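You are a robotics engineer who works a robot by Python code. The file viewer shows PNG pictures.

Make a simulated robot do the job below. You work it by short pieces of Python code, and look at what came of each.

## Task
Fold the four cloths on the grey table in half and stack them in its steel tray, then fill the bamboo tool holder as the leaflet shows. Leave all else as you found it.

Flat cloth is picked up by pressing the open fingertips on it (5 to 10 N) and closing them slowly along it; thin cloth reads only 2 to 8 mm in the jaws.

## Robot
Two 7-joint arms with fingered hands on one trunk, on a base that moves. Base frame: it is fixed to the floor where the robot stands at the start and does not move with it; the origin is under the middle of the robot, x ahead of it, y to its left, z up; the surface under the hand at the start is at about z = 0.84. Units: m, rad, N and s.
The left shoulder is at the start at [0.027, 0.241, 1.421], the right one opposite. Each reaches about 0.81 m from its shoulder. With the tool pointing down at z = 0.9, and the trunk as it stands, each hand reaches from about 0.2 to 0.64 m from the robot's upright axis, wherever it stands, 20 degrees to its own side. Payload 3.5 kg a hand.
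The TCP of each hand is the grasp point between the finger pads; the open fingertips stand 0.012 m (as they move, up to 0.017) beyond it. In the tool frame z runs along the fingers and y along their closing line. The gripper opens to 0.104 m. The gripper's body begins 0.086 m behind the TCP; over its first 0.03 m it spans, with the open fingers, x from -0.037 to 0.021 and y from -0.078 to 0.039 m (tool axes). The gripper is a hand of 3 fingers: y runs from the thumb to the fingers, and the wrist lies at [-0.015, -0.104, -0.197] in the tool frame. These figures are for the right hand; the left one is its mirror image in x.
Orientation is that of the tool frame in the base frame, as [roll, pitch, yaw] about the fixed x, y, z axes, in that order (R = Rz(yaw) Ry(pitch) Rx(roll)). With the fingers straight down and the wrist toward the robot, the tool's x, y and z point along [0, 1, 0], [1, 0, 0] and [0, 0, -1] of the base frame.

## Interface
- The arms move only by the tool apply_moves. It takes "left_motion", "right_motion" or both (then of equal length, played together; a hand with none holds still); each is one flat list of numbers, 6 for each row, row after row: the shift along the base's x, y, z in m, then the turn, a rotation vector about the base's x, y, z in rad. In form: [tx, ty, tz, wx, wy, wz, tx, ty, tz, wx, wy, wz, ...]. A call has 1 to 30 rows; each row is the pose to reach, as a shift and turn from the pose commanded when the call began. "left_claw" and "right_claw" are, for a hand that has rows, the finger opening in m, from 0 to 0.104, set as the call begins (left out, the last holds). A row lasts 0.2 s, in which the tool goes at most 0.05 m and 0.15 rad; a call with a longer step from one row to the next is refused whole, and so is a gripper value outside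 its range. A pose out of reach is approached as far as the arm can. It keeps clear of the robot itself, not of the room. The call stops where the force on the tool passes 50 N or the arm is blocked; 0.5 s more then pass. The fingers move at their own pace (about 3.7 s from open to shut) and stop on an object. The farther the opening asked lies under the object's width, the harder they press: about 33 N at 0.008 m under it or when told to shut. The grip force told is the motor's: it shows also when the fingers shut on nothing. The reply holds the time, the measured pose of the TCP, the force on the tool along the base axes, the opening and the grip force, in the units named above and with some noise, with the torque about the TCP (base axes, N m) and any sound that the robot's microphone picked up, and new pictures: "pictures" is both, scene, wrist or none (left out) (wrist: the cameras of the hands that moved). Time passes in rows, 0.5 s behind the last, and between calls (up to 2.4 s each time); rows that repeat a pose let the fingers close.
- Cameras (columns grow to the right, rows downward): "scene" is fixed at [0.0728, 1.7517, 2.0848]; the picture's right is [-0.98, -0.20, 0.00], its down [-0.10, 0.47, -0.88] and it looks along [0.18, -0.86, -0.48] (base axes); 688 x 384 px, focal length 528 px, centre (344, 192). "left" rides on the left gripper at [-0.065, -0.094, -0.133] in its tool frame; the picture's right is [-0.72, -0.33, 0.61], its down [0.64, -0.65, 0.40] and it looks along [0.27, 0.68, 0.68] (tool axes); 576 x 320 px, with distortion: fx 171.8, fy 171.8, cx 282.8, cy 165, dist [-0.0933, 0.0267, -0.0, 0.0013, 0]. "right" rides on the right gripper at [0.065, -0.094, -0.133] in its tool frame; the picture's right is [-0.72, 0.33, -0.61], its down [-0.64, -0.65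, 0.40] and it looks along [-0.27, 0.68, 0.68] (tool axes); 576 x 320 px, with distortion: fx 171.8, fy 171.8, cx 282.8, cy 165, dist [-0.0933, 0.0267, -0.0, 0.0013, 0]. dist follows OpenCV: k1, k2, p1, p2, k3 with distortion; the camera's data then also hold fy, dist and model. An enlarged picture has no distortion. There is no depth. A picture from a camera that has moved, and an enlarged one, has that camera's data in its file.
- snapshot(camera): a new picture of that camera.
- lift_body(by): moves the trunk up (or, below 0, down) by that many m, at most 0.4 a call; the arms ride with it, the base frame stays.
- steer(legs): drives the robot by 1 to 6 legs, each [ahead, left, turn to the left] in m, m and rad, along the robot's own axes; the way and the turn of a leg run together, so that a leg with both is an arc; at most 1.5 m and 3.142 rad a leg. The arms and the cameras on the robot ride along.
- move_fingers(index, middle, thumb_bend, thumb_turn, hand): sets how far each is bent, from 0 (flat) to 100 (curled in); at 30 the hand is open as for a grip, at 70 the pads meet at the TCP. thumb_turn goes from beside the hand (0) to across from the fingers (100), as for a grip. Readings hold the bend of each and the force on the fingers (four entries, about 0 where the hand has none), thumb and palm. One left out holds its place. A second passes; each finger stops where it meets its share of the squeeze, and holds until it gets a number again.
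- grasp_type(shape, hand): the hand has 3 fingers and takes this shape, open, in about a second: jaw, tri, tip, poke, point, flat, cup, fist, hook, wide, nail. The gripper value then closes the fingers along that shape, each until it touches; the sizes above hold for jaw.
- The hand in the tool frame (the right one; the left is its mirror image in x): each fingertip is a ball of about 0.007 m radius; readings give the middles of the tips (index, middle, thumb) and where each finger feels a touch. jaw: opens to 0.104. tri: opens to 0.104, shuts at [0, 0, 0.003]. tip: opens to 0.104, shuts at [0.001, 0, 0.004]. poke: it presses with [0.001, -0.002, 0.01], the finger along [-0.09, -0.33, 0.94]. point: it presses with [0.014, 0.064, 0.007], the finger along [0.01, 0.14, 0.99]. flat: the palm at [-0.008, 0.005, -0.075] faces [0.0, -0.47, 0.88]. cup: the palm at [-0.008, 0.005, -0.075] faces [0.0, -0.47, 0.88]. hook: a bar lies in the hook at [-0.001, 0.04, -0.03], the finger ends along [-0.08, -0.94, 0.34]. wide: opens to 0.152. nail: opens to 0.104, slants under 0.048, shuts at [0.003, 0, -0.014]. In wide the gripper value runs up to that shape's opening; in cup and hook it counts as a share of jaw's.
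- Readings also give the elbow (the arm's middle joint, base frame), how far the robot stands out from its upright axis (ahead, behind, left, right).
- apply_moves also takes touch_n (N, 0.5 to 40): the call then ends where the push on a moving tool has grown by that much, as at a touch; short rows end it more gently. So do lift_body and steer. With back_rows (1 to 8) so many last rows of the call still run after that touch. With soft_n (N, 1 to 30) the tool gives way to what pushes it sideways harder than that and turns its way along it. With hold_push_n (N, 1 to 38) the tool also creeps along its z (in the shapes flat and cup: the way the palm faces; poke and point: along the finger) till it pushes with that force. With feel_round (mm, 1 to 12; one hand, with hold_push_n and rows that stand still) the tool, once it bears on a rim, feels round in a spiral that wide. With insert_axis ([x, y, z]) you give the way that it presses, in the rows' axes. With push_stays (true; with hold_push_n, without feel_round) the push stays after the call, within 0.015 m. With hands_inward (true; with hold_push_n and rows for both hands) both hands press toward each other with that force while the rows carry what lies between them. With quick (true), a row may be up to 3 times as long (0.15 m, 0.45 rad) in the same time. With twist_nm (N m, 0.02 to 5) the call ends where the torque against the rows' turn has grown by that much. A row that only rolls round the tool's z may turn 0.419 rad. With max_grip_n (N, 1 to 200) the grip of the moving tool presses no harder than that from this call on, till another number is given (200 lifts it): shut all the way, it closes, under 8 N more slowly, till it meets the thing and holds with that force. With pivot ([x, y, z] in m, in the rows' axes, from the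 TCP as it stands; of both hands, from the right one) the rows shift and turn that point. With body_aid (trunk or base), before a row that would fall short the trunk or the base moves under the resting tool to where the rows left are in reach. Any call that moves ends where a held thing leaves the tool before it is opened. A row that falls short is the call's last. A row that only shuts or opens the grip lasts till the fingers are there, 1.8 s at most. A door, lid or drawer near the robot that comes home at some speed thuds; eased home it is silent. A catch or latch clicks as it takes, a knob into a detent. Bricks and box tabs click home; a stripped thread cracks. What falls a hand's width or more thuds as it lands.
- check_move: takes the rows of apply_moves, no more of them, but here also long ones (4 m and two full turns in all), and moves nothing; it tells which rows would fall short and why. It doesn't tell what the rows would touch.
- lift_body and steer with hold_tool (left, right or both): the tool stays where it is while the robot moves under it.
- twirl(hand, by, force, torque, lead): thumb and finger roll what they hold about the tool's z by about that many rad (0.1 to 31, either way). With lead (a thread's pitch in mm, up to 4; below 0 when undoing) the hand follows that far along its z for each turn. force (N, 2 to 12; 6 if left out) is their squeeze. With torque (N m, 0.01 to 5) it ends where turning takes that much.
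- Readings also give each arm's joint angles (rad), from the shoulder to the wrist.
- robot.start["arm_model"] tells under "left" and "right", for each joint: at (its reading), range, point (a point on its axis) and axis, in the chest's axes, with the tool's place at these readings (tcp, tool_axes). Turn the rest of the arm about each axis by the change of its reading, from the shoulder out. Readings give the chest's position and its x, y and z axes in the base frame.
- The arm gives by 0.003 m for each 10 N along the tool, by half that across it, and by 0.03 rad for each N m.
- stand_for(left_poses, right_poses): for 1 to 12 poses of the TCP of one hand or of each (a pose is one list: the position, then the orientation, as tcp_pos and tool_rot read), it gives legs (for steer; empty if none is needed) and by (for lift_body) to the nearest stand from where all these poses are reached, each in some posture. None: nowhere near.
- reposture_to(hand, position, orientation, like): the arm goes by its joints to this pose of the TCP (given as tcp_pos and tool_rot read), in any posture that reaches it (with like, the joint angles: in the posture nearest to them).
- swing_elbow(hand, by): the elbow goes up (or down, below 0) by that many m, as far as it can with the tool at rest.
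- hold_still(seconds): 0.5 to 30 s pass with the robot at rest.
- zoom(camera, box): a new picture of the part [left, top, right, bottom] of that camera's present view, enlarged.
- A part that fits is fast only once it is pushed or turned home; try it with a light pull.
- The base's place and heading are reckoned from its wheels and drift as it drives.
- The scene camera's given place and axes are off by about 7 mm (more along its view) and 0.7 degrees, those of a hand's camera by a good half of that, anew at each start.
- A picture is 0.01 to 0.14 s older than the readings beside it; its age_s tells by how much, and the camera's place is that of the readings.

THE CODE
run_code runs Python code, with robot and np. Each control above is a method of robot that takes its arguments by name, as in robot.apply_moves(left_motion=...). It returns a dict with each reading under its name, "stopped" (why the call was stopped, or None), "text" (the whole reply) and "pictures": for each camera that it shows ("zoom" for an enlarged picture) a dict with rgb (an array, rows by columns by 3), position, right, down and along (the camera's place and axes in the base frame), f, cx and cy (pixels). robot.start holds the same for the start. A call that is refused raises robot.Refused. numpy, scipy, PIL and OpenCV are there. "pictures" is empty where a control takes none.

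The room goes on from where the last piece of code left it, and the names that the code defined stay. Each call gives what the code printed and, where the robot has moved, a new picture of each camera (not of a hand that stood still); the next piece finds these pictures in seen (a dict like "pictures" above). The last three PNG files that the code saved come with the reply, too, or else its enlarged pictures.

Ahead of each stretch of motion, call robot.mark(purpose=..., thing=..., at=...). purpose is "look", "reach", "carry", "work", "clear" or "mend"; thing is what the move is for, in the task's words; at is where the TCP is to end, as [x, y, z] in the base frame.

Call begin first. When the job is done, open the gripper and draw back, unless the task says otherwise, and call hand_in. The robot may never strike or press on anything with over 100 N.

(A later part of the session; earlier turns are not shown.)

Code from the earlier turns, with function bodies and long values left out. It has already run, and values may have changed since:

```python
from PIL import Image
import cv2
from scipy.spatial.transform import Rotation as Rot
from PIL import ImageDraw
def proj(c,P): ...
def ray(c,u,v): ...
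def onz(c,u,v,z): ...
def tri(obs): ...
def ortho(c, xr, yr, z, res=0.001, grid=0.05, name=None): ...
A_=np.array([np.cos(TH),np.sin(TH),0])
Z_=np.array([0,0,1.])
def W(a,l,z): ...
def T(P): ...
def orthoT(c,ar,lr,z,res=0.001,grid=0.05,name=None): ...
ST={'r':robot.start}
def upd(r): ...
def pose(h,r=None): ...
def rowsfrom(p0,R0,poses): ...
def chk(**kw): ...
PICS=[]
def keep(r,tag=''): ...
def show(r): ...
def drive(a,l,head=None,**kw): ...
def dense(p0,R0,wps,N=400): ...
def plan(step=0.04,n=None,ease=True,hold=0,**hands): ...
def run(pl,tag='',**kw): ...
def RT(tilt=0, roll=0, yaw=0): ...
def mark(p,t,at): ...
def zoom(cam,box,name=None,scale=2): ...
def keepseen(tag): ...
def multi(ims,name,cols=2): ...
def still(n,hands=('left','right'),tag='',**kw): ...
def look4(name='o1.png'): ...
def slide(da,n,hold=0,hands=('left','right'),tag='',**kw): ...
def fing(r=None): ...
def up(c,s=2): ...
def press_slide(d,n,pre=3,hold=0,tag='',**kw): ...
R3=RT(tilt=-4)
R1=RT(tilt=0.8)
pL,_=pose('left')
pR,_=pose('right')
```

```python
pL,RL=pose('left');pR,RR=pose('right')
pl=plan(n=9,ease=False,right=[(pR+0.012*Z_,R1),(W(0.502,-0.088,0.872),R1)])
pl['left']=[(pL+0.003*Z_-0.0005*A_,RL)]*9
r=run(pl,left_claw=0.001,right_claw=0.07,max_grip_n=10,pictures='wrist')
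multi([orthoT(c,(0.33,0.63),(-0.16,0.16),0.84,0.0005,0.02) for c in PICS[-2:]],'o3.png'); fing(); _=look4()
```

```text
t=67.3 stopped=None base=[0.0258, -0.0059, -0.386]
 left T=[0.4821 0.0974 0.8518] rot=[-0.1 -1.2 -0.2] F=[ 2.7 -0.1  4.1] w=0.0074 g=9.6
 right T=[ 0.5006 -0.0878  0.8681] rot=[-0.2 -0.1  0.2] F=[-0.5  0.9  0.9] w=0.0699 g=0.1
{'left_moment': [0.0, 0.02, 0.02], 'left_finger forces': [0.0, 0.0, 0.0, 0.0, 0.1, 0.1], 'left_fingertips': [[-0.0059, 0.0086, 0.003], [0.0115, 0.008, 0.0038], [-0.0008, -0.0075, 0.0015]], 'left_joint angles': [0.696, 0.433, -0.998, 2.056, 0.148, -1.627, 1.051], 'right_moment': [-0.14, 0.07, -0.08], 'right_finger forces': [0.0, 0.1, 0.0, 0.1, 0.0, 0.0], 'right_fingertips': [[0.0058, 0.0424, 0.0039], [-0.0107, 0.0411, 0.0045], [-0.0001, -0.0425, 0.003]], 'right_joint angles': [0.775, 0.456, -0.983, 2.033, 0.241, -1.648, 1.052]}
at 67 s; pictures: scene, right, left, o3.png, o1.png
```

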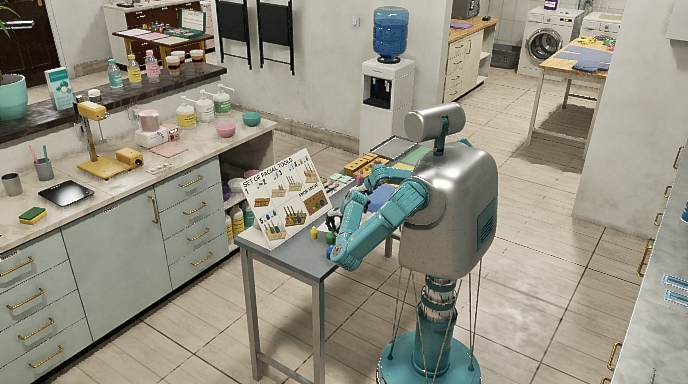

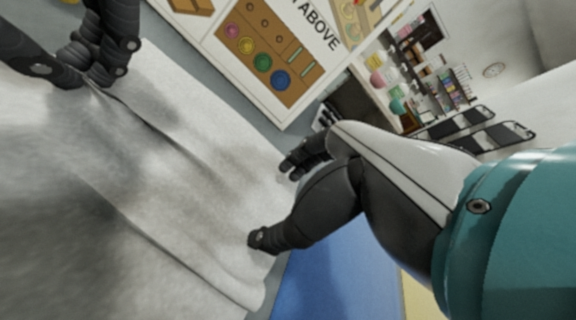

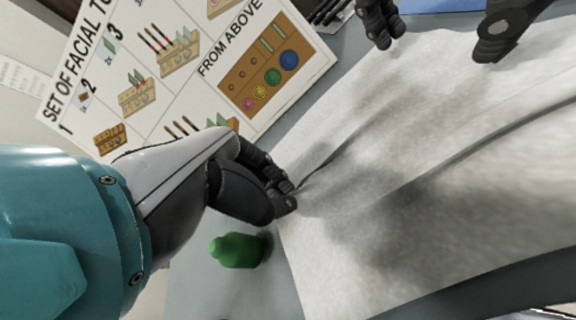

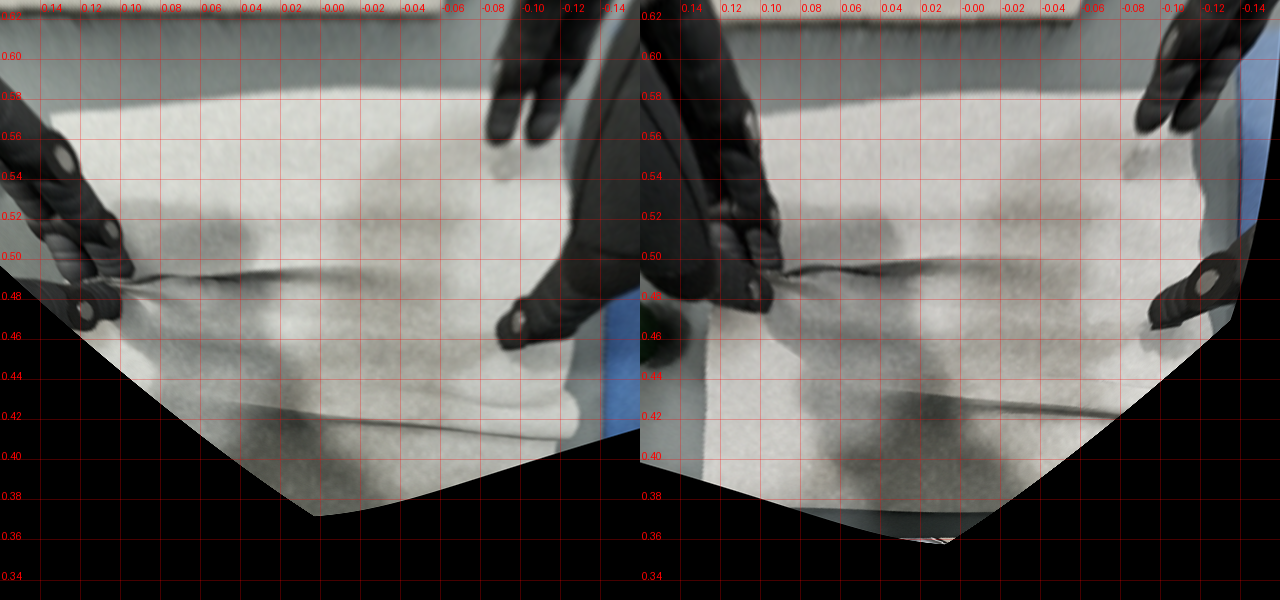

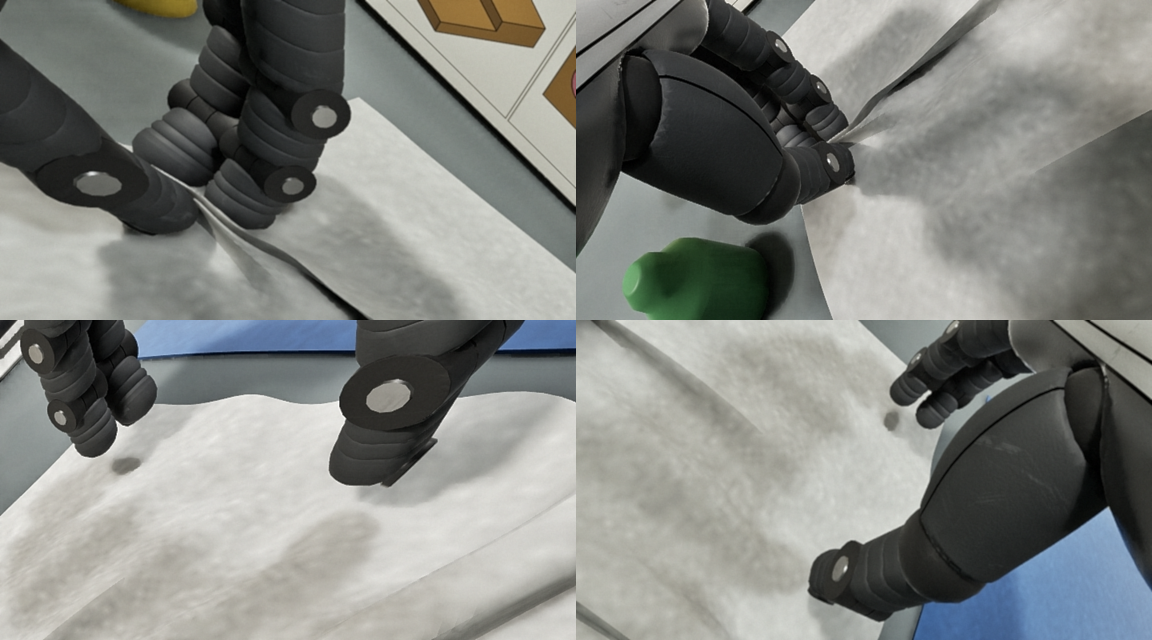

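```python
r=run(plan(step=0.012,ease=False,left=[(W(0.479,0.099,0.888),R1)]),pictures='wrist')
keep({**r,'pictures':robot.snapshot(camera='right')['pictures']})
multi([orthoT(c,(0.33,0.63),(-0.16,0.16),0.84,0.0005,0.02) for c in PICS[-2:]],'o3.png'); fing(); _=look4()
```

```text
t=68.5 stopped=None base=[0.0258, -0.0059, -0.386]
 left T=[0.4768 0.0989 0.8858] rot=[ 0.1 -0.2  0.2] F=[ 0.2  0.2 -0.5] w=0.0070 g=9.9
 right T=[ 0.5003 -0.088   0.8681] rot=[-0.2 -0.1  0.2] F=[-0.6  1.1  0.5] w=0.0699 g=0.3
{'left_moment': [-0.04, 0.03, -0.03], 'left_finger forces': [0.0, 0.0, 0.0, 0.1, 0.1, 0.0], 'left_fingertips': [[-0.0059, 0.0086, 0.003], [0.0108, 0.0077, 0.0027], [-0.0008, -0.0075, 0.0015]], 'left_joint angles': [0.742, 0.414, -0.953, 2.122, 0.208, -1.752, 1.031], 'right_moment': [-0.18, 0.04, -0.1], 'right_finger forces': [0.1, 0.0, 0.0, 0.1, 0.0, 0.0], 'right_fingertips': [[0.0058, 0.0424, 0.0039], [-0.0107, 0.0411, 0.0045], [-0.0001, -0.0425, 0.003]], 'right_joint angles': [0.775, 0.457, -0.984, 2.033, 0.239, -1.648, 1.054]}
at 69 s; pictures: scene, left, o3.png, o1.png
```

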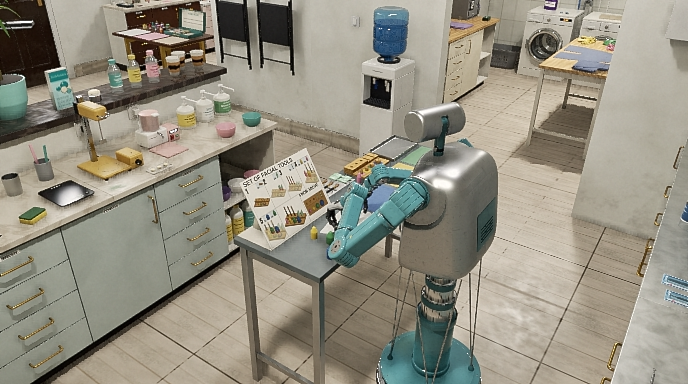

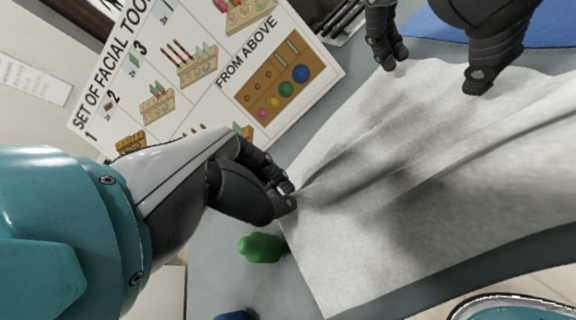

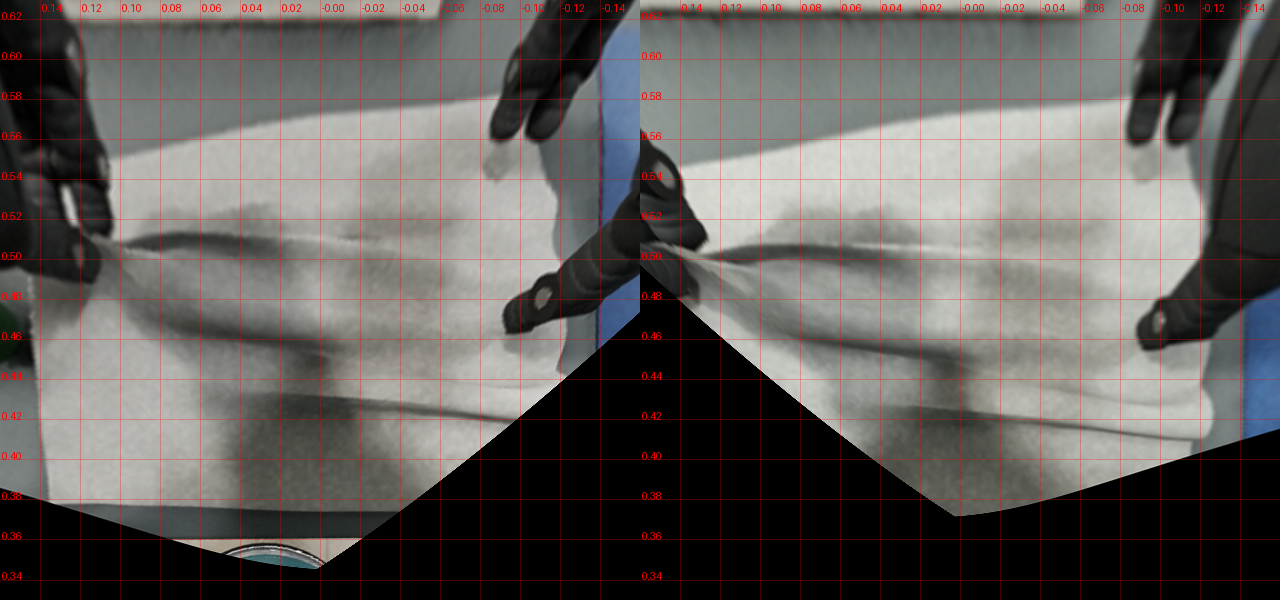

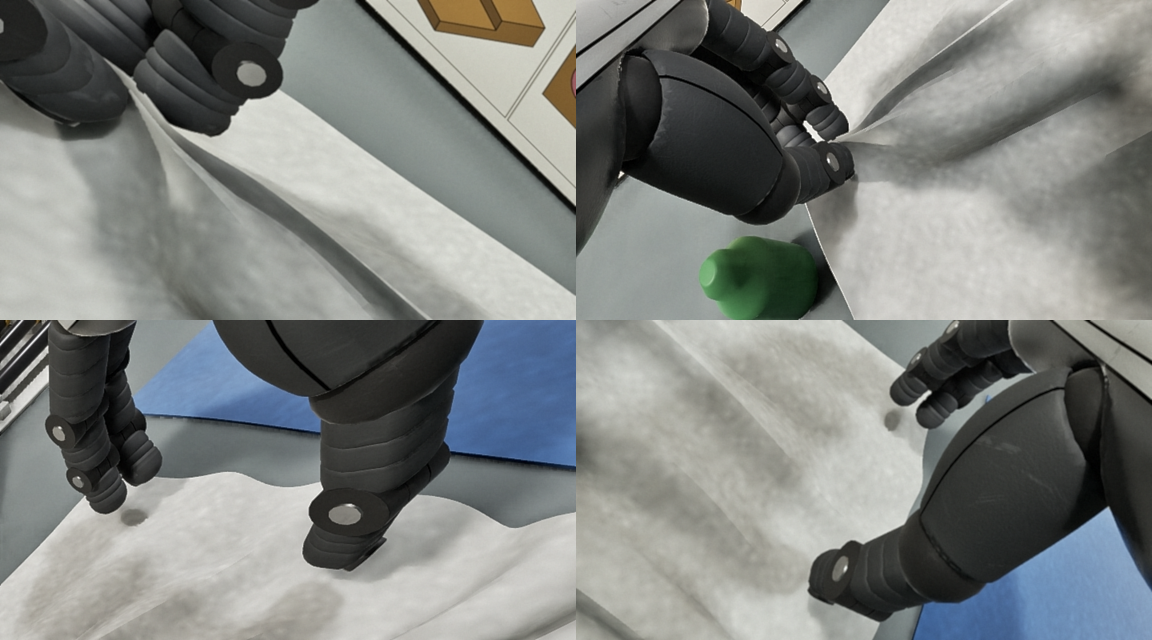

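```python
mark('mend','white cloth',W(0.34,0.10,0.90))
r=run(plan(step=0.01,ease=False,left=[(W(0.48,0.10,0.868),R1)],right=[(W(0.49,-0.09,0.90),R1)]))
pl=plan(n=4,ease=False,right=[(W(0.485,-0.09,0.905),R1)])
pl['left']=[(W(0.48,0.10,0.868),R1)]*4
pl['left']+=[(W(0.48,0.10,0.885),R1),(W(0.48,0.10,0.905),R1)]; pl['right']+=[pl['right'][-1]]*2
r=run(pl,left_claw=0.025,right_claw=0.025,pictures='wrist')
multi([orthoT(c,(0.33,0.63),(-0.16,0.16),0.84,0.0005,0.02) for c in PICS[-2:]],'o3.png')
r=drive(-0.12,0.005,head=ST['r']['robot x, y, heading'][2])
R5=RT(tilt=50)
chk(left=[(W(0.39,0.10,0.87),R5),(W(0.345,0.10,0.842),R5),(W(0.345,0.10,0.95),R5),(W(0.42,0.10,1.13),RT(tilt=35))],right=[(W(0.39,-0.09,0.87),R5),(W(0.345,-0.09,0.842),R5),(W(0.345,-0.09,0.95),R5),(W(0.42,-0.09,1.13),RT(tilt=35))]);
```

```text
t=69.9 stopped=None base=[0.0258, -0.0059, -0.386]
 left T=[0.4806 0.1001 0.8675] rot=[-0.1 -0.7 -0.2] F=[0.4 0.1 0.2] w=0.0074 g=10.1
 right T=[ 0.4903 -0.09    0.8997] rot=[ 0.1 -0.6  0.2] F=[ 0.1 -0.2 -1.2] w=0.0699 g=0.1
t=71.6 stopped=None base=[0.0258, -0.0059, -0.386]
 left T=[0.4797 0.0999 0.9054] rot=[ 0.2 -1.1  0.3] F=[ 0.1  0.1 -0.7] w=0.0244 g=0.1
 right T=[ 0.4855 -0.0899  0.9053] rot=[-0.  -1.  -0.2] F=[ 0.2  0.8 -1.1] w=0.0263 g=0.0
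t=73.2 stopped=None base=[-0.1056, 0.0511, -0.381]
 left T=[0.3354 0.1008 0.9055] rot=[ 0.2 -1.1  0.3] F=[ 0.2 -0.  -0.2] w=0.0244 g=0.0
 right T=[ 0.3411 -0.089   0.9055] rot=[-0.  -1.  -0.1] F=[ 0.2  0.5 -0.9] w=0.0255 g=0.1
every row is in reach
left fingertips at the last pose, as now bent (base frame): [[0.441, -0.082, 1.138], [0.447, -0.066, 1.137], [0.413, -0.064, 1.116]]
right fingertips at the last pose, as now bent (base frame): [[0.372, -0.246, 1.137], [0.366, -0.262, 1.138], [0.34, -0.239, 1.116]]
at 73 s; pictures: scene, right, left, o3.png
```

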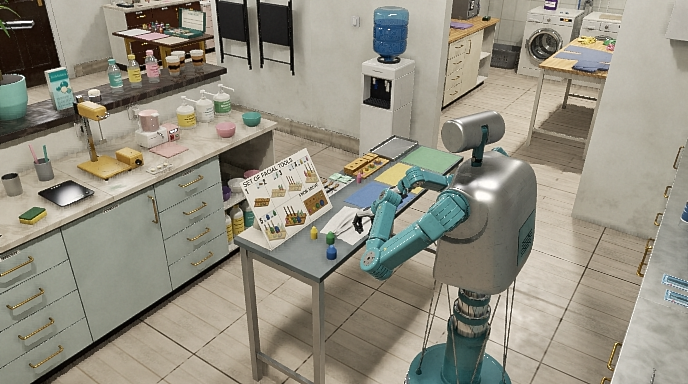

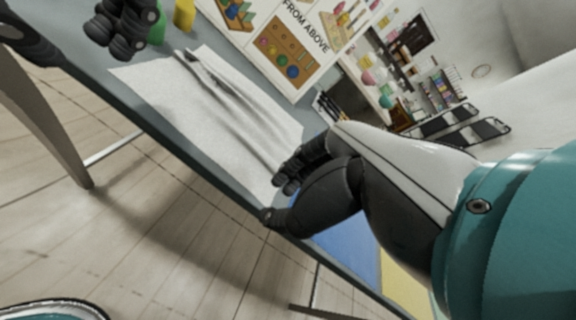

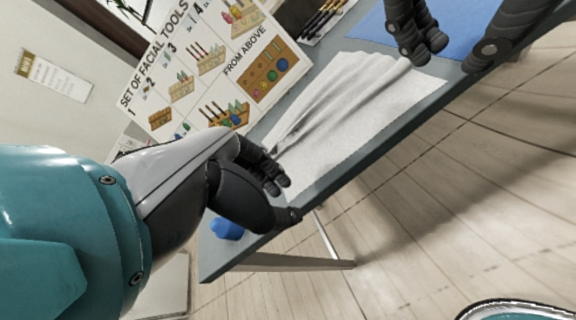

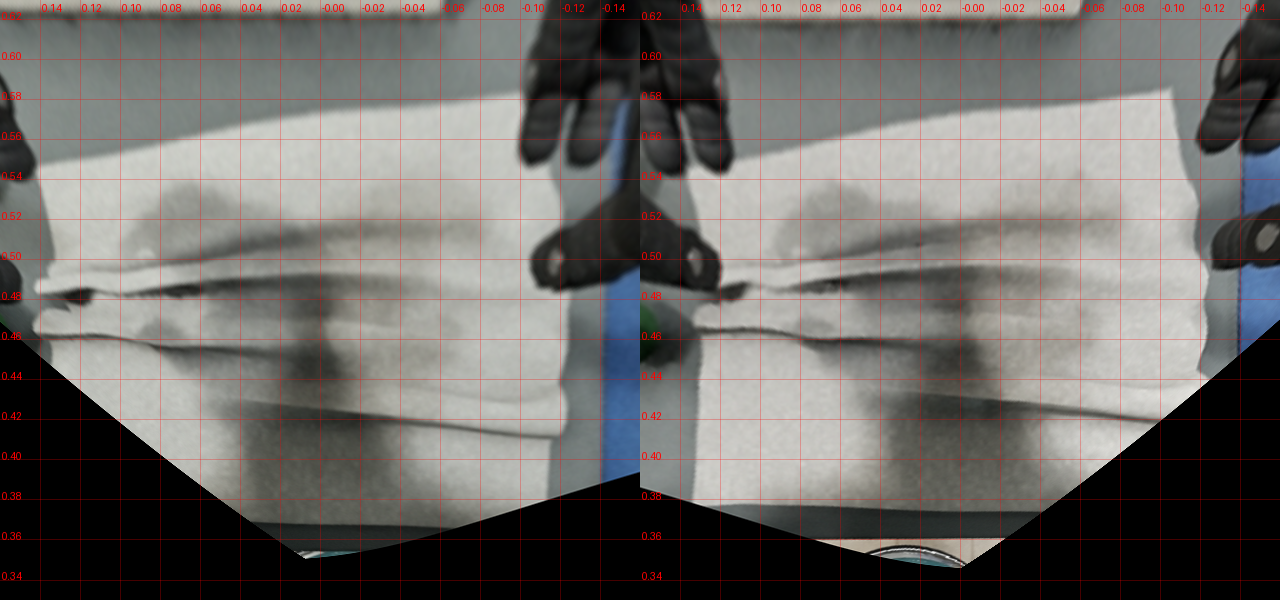

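```python
keepseen('back1')
ZS={}
ZS['tray']=zoom('scene',[365,128,470,185],'o1.png')
ZS['front']=zoom('scene',[300,195,410,290],'o2.png')
ZS['holder']=zoom('scene',[315,145,415,205])
multi([orthoT(c,(0.32,0.63),(-0.16,0.16),0.84,0.0005,0.02) for c in PICS[-2:]],'o3.png')
print([(i,p['tag'],p['hand'],p['stand']) for i,p in enumerate(PICS)])
```

```text
[(0, 'start', 'right', 0), (1, 'start', 'left', 0), (2, 'stand1', 'left', 1), (3, 'stand1', 'right', 1), (4, 'hover_white_hi', 'right', 1), (5, 'hover_white_hi', 'left', 1), (6, 'hover_white', 'left', 1), (7, 'hover_white', 'right', 1), (8, 'pinch_white', 'right', 1), (9, 'pinch_white', 'left', 1), (10, 'lift_white', 'right', 1), (11, 'lift_white', 'left', 1), (12, '', 'right', 1), (13, '', 'left', 1), (14, '', 'right', 1), (15, '', 'left', 1), (16, '', 'right', 1), (17, '', 'left', 1), (18, '', 'right', 1), (19, '', 'left', 1), (20, '', 'right', 1), (21, '', 'left', 1), (22, '', 'right', 1), (23, '', 'left', 1), (24, '', 'right', 2), (25, '', 'left', 2), (26, '', 'right', 2), (27, '', 'left', 2), (28, '', 'right', 2), (29, '', 'left', 2), (30, '', 'right', 2), (31, '', 'left', 2), (32, '', 'right', 2), (33, '', 'left', 2), (34, '', 'right', 2), (35, '', 'left', 2), (36, '', 'right', 2), (37, '', 'left', 2), (38, '', 'right', 2), (39, '', 'left', 2), (40, '', 'right', 2), (41, '', 'left', 2), (42, '', 'right', 2), (43, '', 'left', 2), (44, '', 'left', 2), (45, '', 'right', 2), (46, '', 'right', 2), (47, '', 'left', 2), (48, 'back1', 'left', 3), (49, 'back1', 'right', 3)]
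at 73 s; pictures: o1.png, o2.png, o3.png
```

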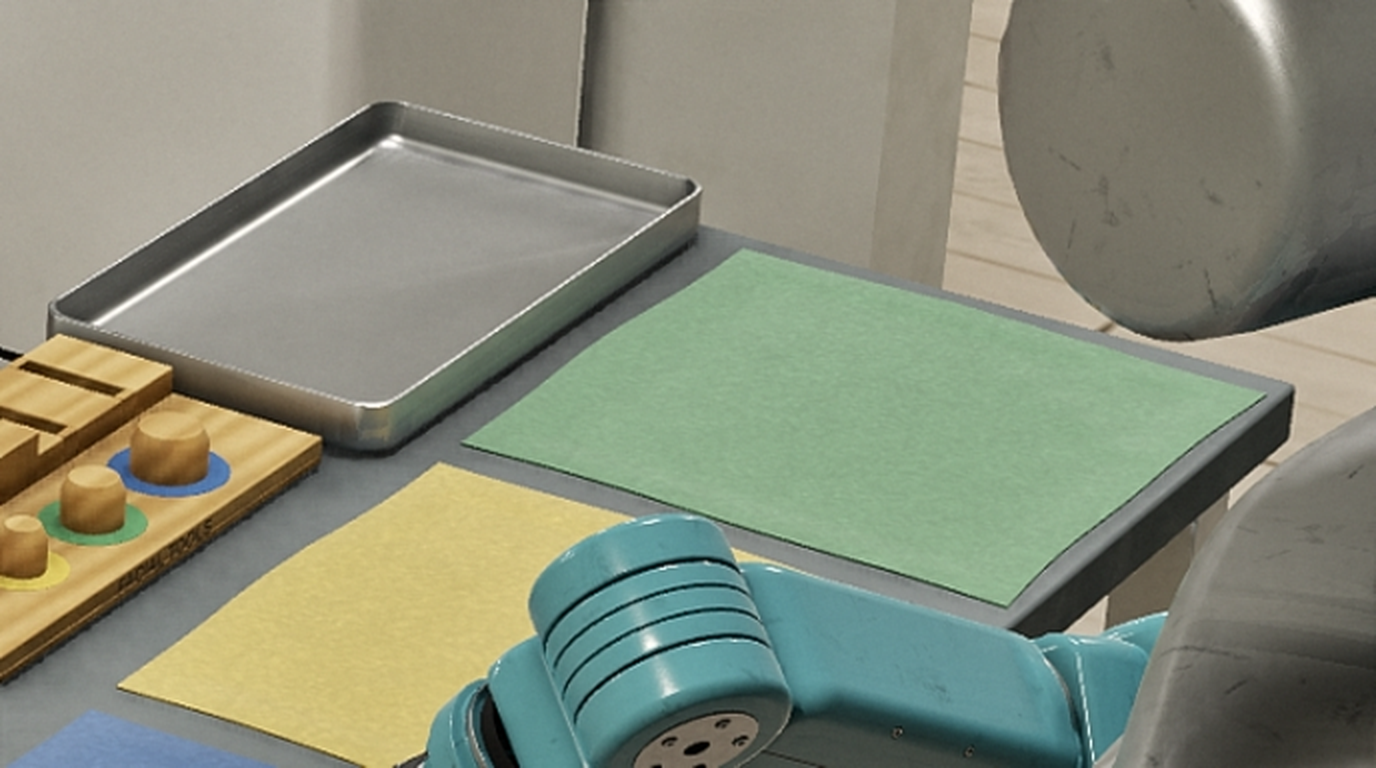

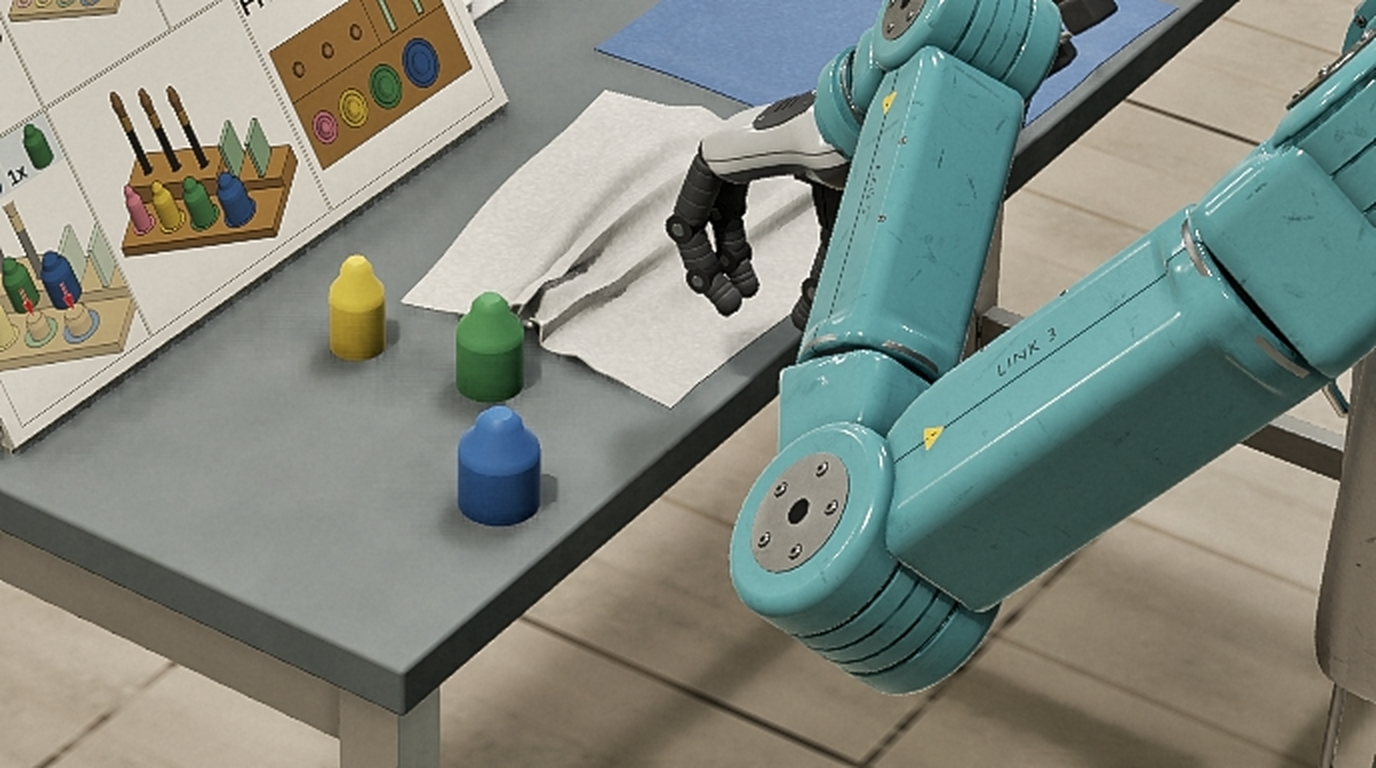

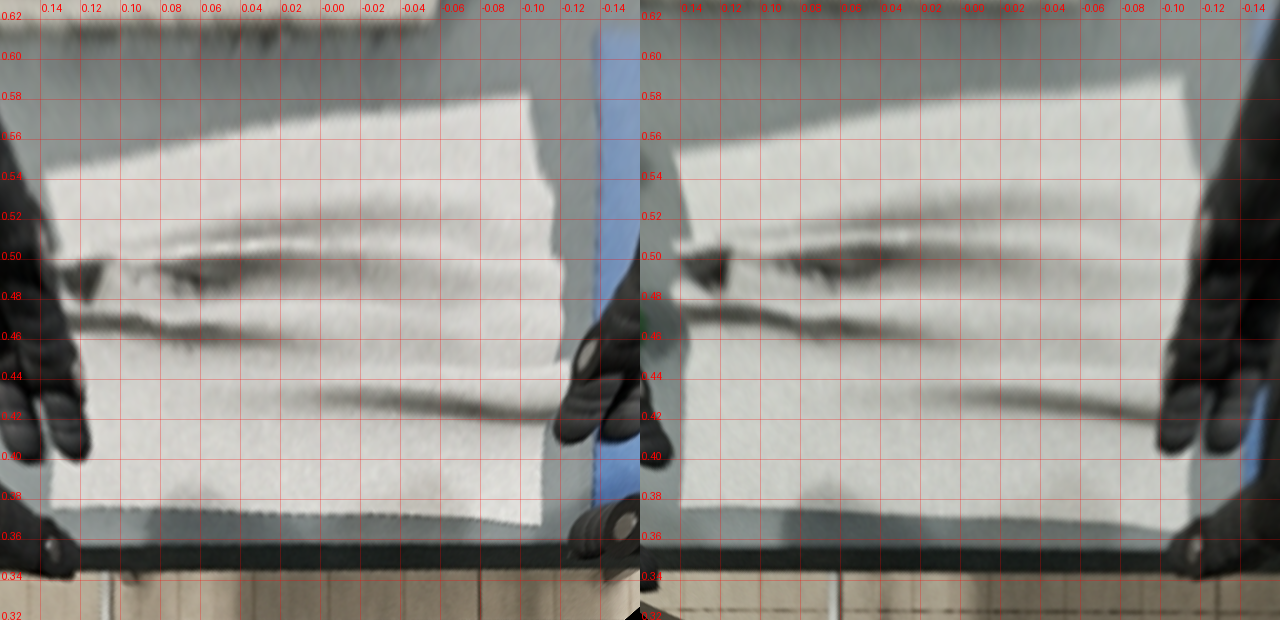

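```python
from scipy.optimize import least_squares
sift=cv2.SIFT_create(nfeatures=2500,contrastThreshold=0.02)
def rays(c,uv):
    uv=np.asarray(uv,float); x=np.stack([(uv[:,0]-c['cx'])/c['f'],(uv[:,1]-c['cy'])/c.get('fy',c['f'])],1)
    if c.get('dist') is not None:
        x=cv2.undistortPointsIter(x[:,None,:],np.eye(3),np.array(c['dist'],float),None,None,(3,100,1e-9))[:,0]
    d=x[:,:1]*np.asarray(c['right'])+x[:,1:]*np.asarray(c['down'])+np.asarray(c['along'])
    return d/np.linalg.norm(d,axis=1,keepdims=True)
def feats(c):
    if 'kp' in c: return
    g=cv2.cvtColor(cv2.resize(c['rgb'],None,fx=2,fy=2,interpolation=cv2.INTER_CUBIC),cv2.COLOR_RGB2GRAY)
    m=np.full(g.shape,255,np.uint8)
    if c.get('dist') is not None:
        poly=np.array([[0,135],[110,150],[225,120],[290,145],[305,200],[325,270],[230,240],[150,260],[140,320],[0,320]])
        if c['hand']=='right': poly[:,0]=566-poly[:,0]; poly[poly[:,0]>560,0]=576
        cv2.fillPoly(m,[(poly*2).astype(np.int32)],0)
    k,d=sift.detectAndCompute(g,m)
    c['kp']=np.array([[(p.pt[0]+0.25)/2,(p.pt[1]+0.25)/2] for p in k]); d=np.sqrt(d/d.sum(1,keepdims=True)); c['des']=d.astype(np.float32); c['rays']=rays(c,c['kp'])
def match(c1,c2,tol=0.025):
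    S=c1['des']@c2['des'].T; b=np.asarray(c2['position'])-np.asarray(c1['position'])
    if np.linalg.norm(b)<0.03: return []
    n=np.cross(c1['rays'],b); n/=np.linalg.norm(n,axis=1,keepdims=True)
    S=np.where(np.abs(n@c2['rays'].T)<tol,S,0)
    j=S.argmax(1); i2=S.argmax(0); srt=np.partition(S,-2,axis=1); d1=np.sqrt(np.maximum(2-2*srt[:,-1],0)); d2=np.sqrt(np.maximum(2-2*srt[:,-2],0))
    return [(i,j[i]) for i in range(len(j)) if i2[j[i]]==i and d1[i]<0.7*d2[i] and d1[i]<0.42]
def tracks(cs):
    par={}
    def f(x):
        while par.setdefault(x,x)!=x: x=par[x]
        return x
    for c in cs: feats(c)
    for a in range(len(cs)):
        for b in range(a+1,len(cs)):
            for i,j in match(cs[a],cs[b]): par[f((a,i))]=f((b,j))
    G={}
    for x in list(par): G.setdefault(f(x),[]).append(x)
    return [g for g in G.values() if len(g)>=3 and len({a for a,_ in g})==len(g)]
CAL={'left':np.zeros(6),'right':np.zeros(6)}
def corr(c,cal=None,st=None):
    cal=CAL[c['hand']] if cal is None else cal; Rt=c['pose'][1]
    dR=Rot.from_rotvec(Rt.apply(cal[3:])); p=np.asarray(c['position'])+Rt.apply(cal[:3])
    if st is not None:
        Q=Rot.from_rotvec([0,0,st[2]]); b=np.r_[c['base'][:2],0]; p=Q.apply(p-b)+b+[st[0],st[1],0]; dR=Q*dR
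    return p,dR
def fix(c,st=None):
    p,dR=corr(c,None,st); o=dict(c); o['position']=p
    for k in('right','down','along'): o[k]=dR.apply(np.asarray(c[k]))
    return o
idx=[0,1,2,3,4,5,6,7,8,9,20,21,24,25,28,29,30,31,32,33,34,35,38,39,46,47,48,49]
cs=[PICS[i] for i in idx]; TR=tracks(cs); print(len(TR))
def setup(cs,TR):
    ti=np.array([k for k,g in enumerate(TR) for _ in g]); ci=np.array([a for g in TR for a,_ in g]); D=np.array([cs[a]['rays'][i] for g in TR for a,i in g]); return ti,ci,D
def ba_res(Ps,Rs,ti,ci,D,ret=False):
    d=np.einsum('nij,nj->ni',Rs[ci],D); p=Ps[ci]; M=np.eye(3)-d[:,:,None]*d[:,None,:]
    n=ti.max()+1; w=np.ones(len(ti))
    for it in range(2):
        A=np.zeros((n,3,3));b=np.zeros((n,3)); np.add.at(A,ti,M*w[:,None,None]); np.add.at(b,ti,np.einsum('nij,nj->ni',M,p)*w[:,None])
        X=np.linalg.solve(A+1e-9*np.eye(3),b[...,None])[...,0]; v=X[ti]-p; L=np.linalg.norm(v,axis=1); w=1/np.maximum(L,0.05)**2
    e=np.cross(d,v/L[:,None])
    return (e,X,(v*d).sum(1)) if ret else e
def calibrate(cs,TR,ref,extra=None,x0=None):
    stands=sorted({c['stand'] for c in cs}-{ref}); nb=12+3*len(stands); N=nb+3*len(cs)
    def model(x):
        Ps=[];Rs=[]
        for k,c in enumerate(cs):
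            st=None if c['stand']==ref else x[12+3*stands.index(c['stand']):][:3]
            p,dR=corr(c,x[:6] if c['hand']=='left' else x[6:12],st); Ps.append(p); Rs.append((Rot.from_rotvec(x[nb+3*k:nb+3*k+3])*dR).as_matrix())
        return np.array(Ps),np.array(Rs)
    x=np.zeros(N); x[:6]=CAL['left']; x[6:12]=CAL['right']
    sig=np.r_[[.003]*3,[.005]*3,[.003]*3,[.005]*3,[.01]*(nb-12),[.002]*(3*len(cs))]
    for thr in(0.025,0.008,0.005):
        ti,ci,D=setup(cs,TR); e,X,dep=ba_res(*model(x),ti,ci,D,True); en=np.linalg.norm(e,axis=1)
        bad=set(ti[(en>thr)|(dep<0.12)]); T2=[g for k,g in enumerate(TR) if k not in bad]; ti,ci,D=setup(cs,T2)
        def fun(x):
            r=[ba_res(*model(x),ti,ci,D).ravel()/0.002,x/sig]
            if extra: r.append(extra(x))
            return np.concatenate(r)
        s=least_squares(fun,x,loss='soft_l1',max_nfev=8,x_scale=sig); x=s.x
    sd=np.sqrt(np.diag(np.linalg.inv(s.jac.T@s.jac)))
    print(len(T2),'rms',np.sqrt((ba_res(*model(x),ti,ci,D)**2).sum(1).mean())); print('left',(x[:6]*1000).round(1),(sd[:6]*1000).round(1)); print('right',(x[6:12]*1000).round(1),(sd[6:12]*1000).round(1))
    S={s_:x[12+3*k:15+3*k] for k,s_ in enumerate(stands)}; print({k:(v*1000).round(1) for k,v in S.items()})
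    return x,S,model,T2
import time; t0=time.time()
x,S,model,T2=calibrate(cs,TR,3); print(time.time()-t0)
```

```text
1701
1190 rms 0.0013442746845278085
left [ 0.3 -4.5 -4.4 -4.1  0.7  6.7] [2.1 2.1 2.  0.9 0.9 0.9]
right [-0.2  3.6  0.7  7.5 -3.1 -3.7] [2.1 2.1 2.  0.9 0.9 0.9]
{0: array([ 1.3, -0. ,  5. ]), 1: array([ 0.8,  0.3, -1.7]), 2: array([ 1. ,  0.7, -1.7])}
9.104063510894775
at 73 s; pictures: none, as the robot has not moved
```

```python
CAL['left']=x[:6].copy(); CAL['right']=x[6:12].copy()
def hz(cam,box):
    c=dict(zoom(cam,box)); c['hand']=cam; c['pose']=pose(cam); c['base']=np.array(ST['r']['robot x, y, heading']); c['stand']=ST['stand']; return c
def tipsW(h,r=None):
    r=r or ST['r']; p,R=pose(h,r); return p+R.apply(np.array(r[h+'_fingertips']))
def boxat(cam,P,half=0.035):
    c=[p for p in PICS if p['hand']==cam][-1]
    c=dict(c); p,R=pose(cam); p0,R0_=c['pose']; Q=R*R0_.inv()
    c['position']=p+Q.apply(np.asarray(c['position'])-p0)
    for k in('right','down','along'): c[k]=Q.apply(np.asarray(c[k]))
    pts=np.array([np.asarray(P)+half*np.array(v) for v in([1,0,0],[-1,0,0],[0,1,0],[0,-1,0],[0,0,1],[0,0,-1])]); uv=proj(c,pts)
    lo=np.clip(np.nanmin(uv,0),0,[560,304]); hi=np.clip(np.nanmax(uv,0),lo+16,[576,320]); return [lo[0],lo[1],hi[0],hi[1]]
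def over(c,pts=(),r=0.007,s=1,lines=(),raw=False):
    I=up(c,s) if s>1 else Image.fromarray(c['rgb']); D=ImageDraw.Draw(I); f=c if raw else fix(c)
    for P in pts:
        d=P-f['position']; d/=np.linalg.norm(d); u=np.cross(d,[0.3,0.2,1]); u/=np.linalg.norm(u); v=np.cross(d,u); t=np.linspace(0,2*np.pi,40)
        q=proj(f,P+r*(np.outer(np.cos(t),u)+np.outer(np.sin(t),v)))*s
        if np.isfinite(q).all(): D.line([tuple(a) for a in q],fill=(255,0,0))
    for Ln in lines:
        q=proj(f,np.array(Ln))*s
        if np.isfinite(q).all(): D.line([tuple(a) for a in q],fill=(255,0,255))
    return I
ZT={}
for cam in('left','right'):
    for h in('left','right'):
        ZT[cam,h]=hz(cam,boxat(cam,tipsW(h).mean(0),0.035))
multi([over(ZT[k],tipsW(k[1]),s=1) for k in ZT],'o1.png'); print(list(ZT)); fing()
```

```text
[('left', 'left'), ('left', 'right'), ('right', 'left'), ('right', 'right')]
{'left_moment': [0.01, 0.03, -0.01], 'left_finger forces': [0.0, 0.1, 0.0, 0.0, 0.0, 0.0], 'left_fingertips': [[-0.0059, 0.0202, 0.0036], [0.0111, 0.0189, 0.0037], [0.0005, -0.0192, 0.0032]], 'left_joint angles': [0.78, 0.41, -0.941, 2.149, 0.23, -1.796, 1.03], 'right_moment': [-0.08, -0.01, -0.06], 'right_finger forces': [0.0, 0.0, 0.0, 0.0, 0.0, 0.1], 'right_fingertips': [[0.006, 0.0193, 0.0042], [-0.0104, 0.0201, 0.0041], [0.0001, -0.0202, 0.0035]], 'right_joint angles': [0.801, 0.457, -0.948, 2.154, 0.269, -1.777, 1.063]}
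at 73 s; pictures: o1.png
```

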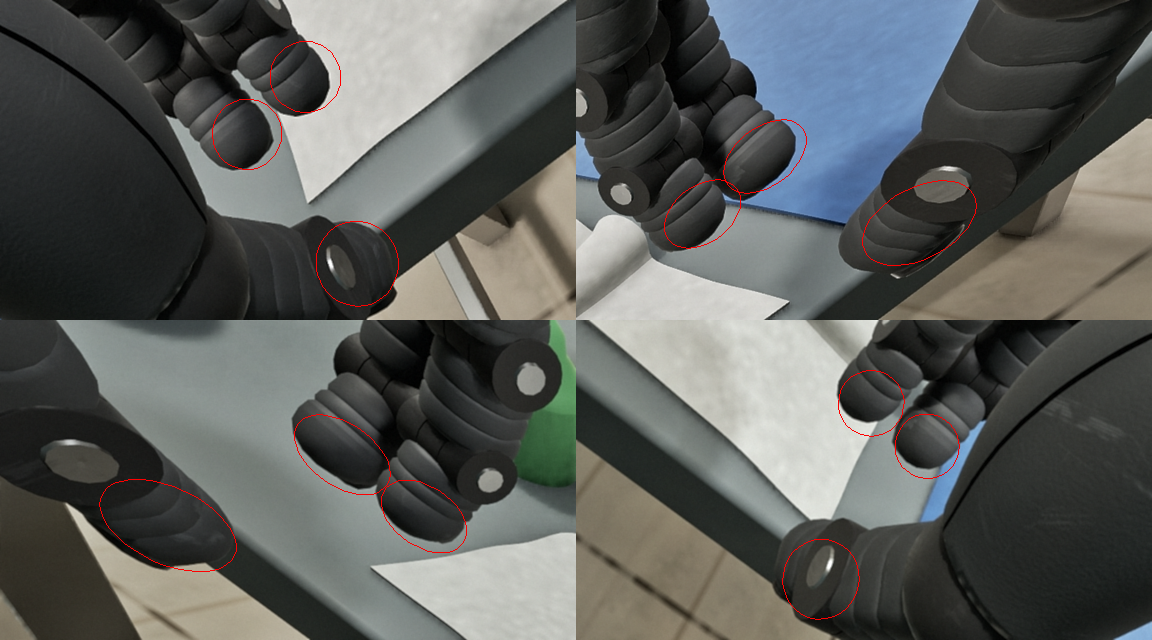

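```python
TIPOBS=[]
for k,offs in {('left','left'):[(-8,4),(-7,3)],('left','right'):[(-8,2),(-6,1)],('right','left'):[(-1,-8),(-4,-8)],('right','right'):[(-3,-9),(-2,-8)]}.items():
    c=ZT[k]; P=tipsW(k[1])[:2]; uv=proj(fix(c),P)+np.array(offs)
    for Pi,u in zip(P,uv): TIPOBS.append((c,Pi,rays(c,[u])[0]))
def extra(x):
    r=[]
    for c,P,d in TIPOBS:
        p,dR=corr(c,x[:6] if c['hand']=='left' else x[6:12]); r.append(np.cross(dR.apply(d),P-p)/0.001)
    return np.concatenate(r)
x,S,model,T2=calibrate(cs,TR,3,extra); CAL['left']=x[:6].copy(); CAL['right']=x[6:12].copy()
ZE={'left':hz('left',[270,0,520,240]),'right':hz('right',[60,0,320,240])}
multi([orthoT(fix(c),(0.33,0.43),(-0.16,0.16),0.84,0.00025,0.01) for c in ZE.values()],'o3.png',cols=1)
```

```text
1190 rms 0.0013443998524866332
left [-1.1 -5.1 -3.8 -4.1  0.7  6.8] [0.5 0.5 0.6 0.9 0.9 0.9]
right [-1.6  3.   1.3  7.5 -3.1 -3.6] [0.5 0.5 0.6 0.9 0.9 0.9]
{0: array([0.8, 0.3, 4.9]), 1: array([ 0.8,  0.3, -1.7]), 2: array([ 1. ,  0.7, -1.7])}
at 73 s; pictures: o3.png
```

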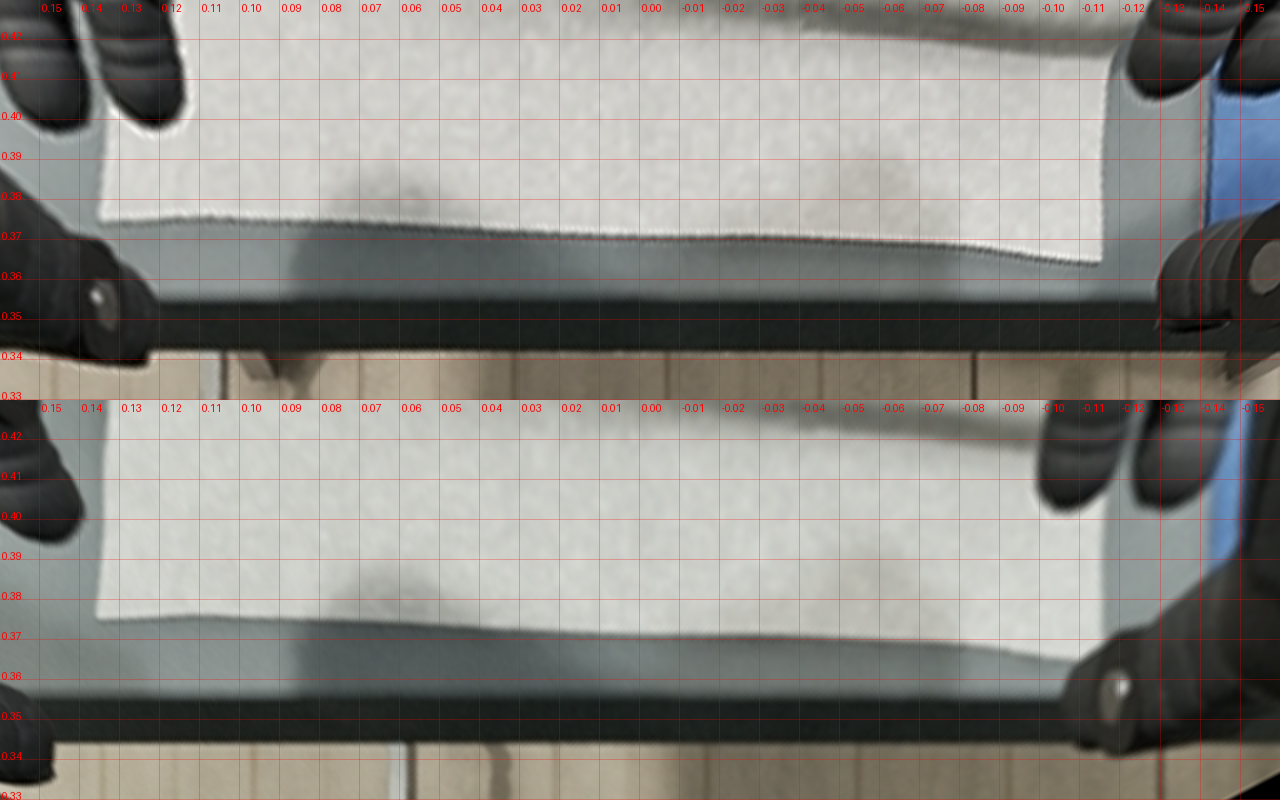

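```python
mark('reach','white cloth',W(0.386,0.107,0.846))
for h in('left','right'):
    r=upd(robot.move_fingers(index=68,middle=68,thumb_bend=33,hand=h))
fing(); show(r)
def fpose(h,a,l,z,tilt,tip=None):
    R=RT(tilt=tilt); t=np.array(ST['r'][h+'_fingertips'])[:2].mean(0) if tip is None else np.array(tip); t=t*[0,1,1]
    return (W(a,l,z)-R.apply(t),R)
pl=plan(step=0.035,left=[fpose('left',0.385,0.107,0.885,28),fpose('left',0.395,0.107,0.855,35)],right=[fpose('right',0.378,-0.088,0.885,28),fpose('right',0.3865,-0.088,0.855,35)])
chk(**pl)
for h in pl:
    t=np.array(r[h+'_fingertips']); print(h); print(np.array([T(p+R.apply(t[2]))[[0,2]] for p,R in pl[h]]).round(3).T)
```

```text
{'left_moment': [-0.02, 0.04, -0.01], 'left_finger forces': [0.0, 0.1, 0.0, 0.0, 0.0, 0.0], 'left_fingertips': [[-0.0058, 0.0097, 0.0038], [0.0109, 0.0105, 0.0047], [0.0063, -0.0548, 0.0016]], 'left_joint angles': [0.78, 0.41, -0.941, 2.149, 0.23, -1.796, 1.03], 'right_moment': [-0.09, -0.01, -0.08], 'right_finger forces': [0.0, 0.0, 0.0, 0.0, 0.0, 0.1], 'right_fingertips': [[0.0065, 0.0098, 0.0042], [-0.0104, 0.01, 0.0045], [-0.0044, -0.0466, 0.0035]], 'right_joint angles': [0.801, 0.457, -0.948, 2.154, 0.269, -1.777, 1.063]}
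t=75.8 stopped=None base=[-0.106, 0.0513, -0.381]
 left T=[0.3352 0.1008 0.9053] rot=[ 0.2 -1.1  0.3] F=[ 0.3  0.1 -0.3] w=0.0507 g=0.1
 right T=[ 0.3409 -0.0889  0.9053] rot=[-0.  -0.9 -0.1] F=[ 0.1  0.7 -0.9] w=0.0433 g=0.0
every row is in reach
left fingertips at the last pose, as now bent (base frame): [[0.404, -0.059, 0.855], [0.41, -0.043, 0.855], [0.358, -0.027, 0.82]]
right fingertips at the last pose, as now bent (base frame): [[0.325, -0.224, 0.855], [0.319, -0.24, 0.855], [0.278, -0.217, 0.823]]
left
[[0.283 0.29  0.299 0.308 0.318 0.328 0.336 0.34 ]
 [0.901 0.896 0.888 0.878 0.867 0.854 0.832 0.82 ]]
right
[[0.296 0.3   0.306 0.313 0.321 0.329 0.336 0.34 ]
 [0.899 0.895 0.888 0.879 0.869 0.856 0.835 0.823]]
at 76 s; pictures: scene, right, left
```

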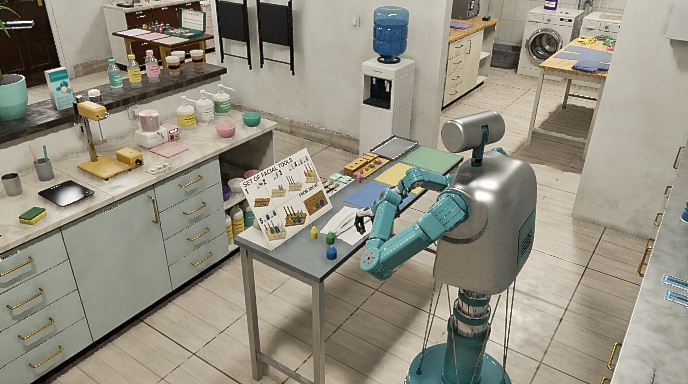

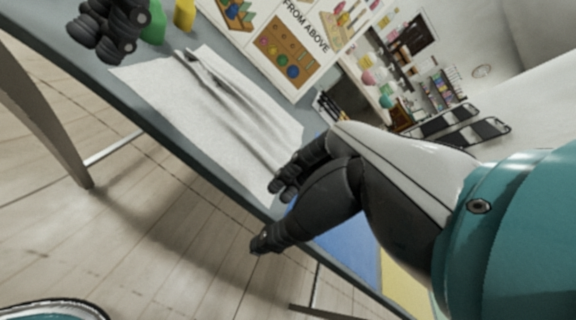

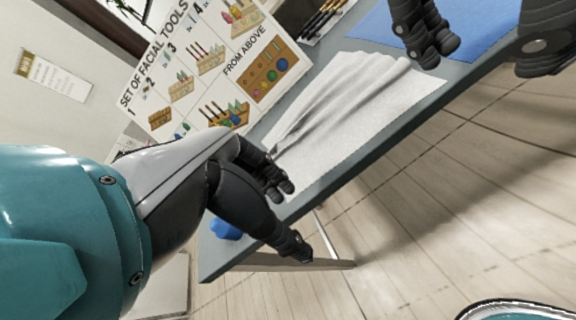

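```python
r=run(pl,pictures='wrist',tag='scoop0')
def pressplan(pl,pre=3):
    return {h:[pose(h)]*pre+ps for h,ps in pl.items()}
def tipsT(r=None):
    for h in('left','right'): print(h,T(tipsW(h,r)).round(4).tolist())
tipsT()
mark('work','white cloth',W(0.348,0.107,0.843))
zL=T(tipsW('left'))[:2,2].mean(); zR=T(tipsW('right'))[:2,2].mean()
pl=pressplan(plan(n=7,ease=False,left=[fpose('left',0.357,0.107,zL,50)],right=[fpose('right',0.357,-0.088,zR,50)]),4)
r=run(pl,hold_push_n=4,insert_axis=[0,0,-1],pictures='wrist',tag='scoop1'); tipsT(); fing()
def lookhands(name='o1.png',half=0.04):
    Z={(cam,h):hz(cam,boxat(cam,pose(h)[0],half)) for cam in('left','right') for h in('left','right')}
    multi([Image.fromarray(c['rgb']) for c in Z.values()],name); return Z
_=lookhands()
```

```text
t=77.9 stopped=None base=[-0.106, 0.0513, -0.381]
 left T=[0.3845 0.1069 0.8529] rot=[ -0.1 -34.9  -0.3] F=[ 1.9 -0.1  0. ] w=0.0511 g=0.0
 right T=[ 0.3763 -0.0879  0.8532] rot=[ -0.1 -35.2  -0.3] F=[-0.7  0.3 -0.8] w=0.0503 g=0.0
left [[0.3946, 0.101, 0.8553], [0.3958, 0.1177, 0.8551], [0.3405, 0.1134, 0.8202]]
right [[0.3857, -0.0811, 0.8551], [0.387, -0.0983, 0.8553], [0.3327, -0.0939, 0.8202]]
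t=80.6 stopped=None base=[-0.106, 0.0513, -0.381]
 left T=[0.3473 0.1075 0.8414] rot=[ -0.  -50.    0.2] F=[ 4.9 -0.   2.3] w=0.0518 g=0.3
 right T=[ 0.3481 -0.0882  0.8417] rot=[  0.3 -49.9   0.4] F=[1.  0.5 2.2] w=0.0525 g=0.0
left [[0.3571, 0.0999, 0.847], [0.3595, 0.1187, 0.8476], [0.3132, 0.1136, 0.7984]]
right [[0.3591, -0.0817, 0.8476], [0.3596, -0.0987, 0.8475], [0.3144, -0.0947, 0.7987]]
{'left_moment': [0.03, -0.03, -0.13], 'left_finger forces': [0.1, 0.1, 0.0, 0.1, 0.1, 0.0], 'left_fingertips': [[-0.0076, 0.0106, 0.0039], [0.0112, 0.0126, 0.0054], [0.0063, -0.0548, 0.0016]], 'left_joint angles': [0.41, 0.529, -1.269, 1.906, -1.124, -1.236, 1.648], 'right_moment': [-0.02, -0.21, -0.03], 'right_finger forces': [0.0, 0.1, 0.0, 0.0, 0.0, 0.0], 'right_fingertips': [[0.0064, 0.0116, 0.0046], [-0.0106, 0.0118, 0.005], [-0.0063, -0.0546, 0.0019]], 'right_joint angles': [0.45, 0.55, -1.319, 1.915, -1.101, -1.283, 1.669]}
at 81 s; pictures: scene, right, left, o1.png
```

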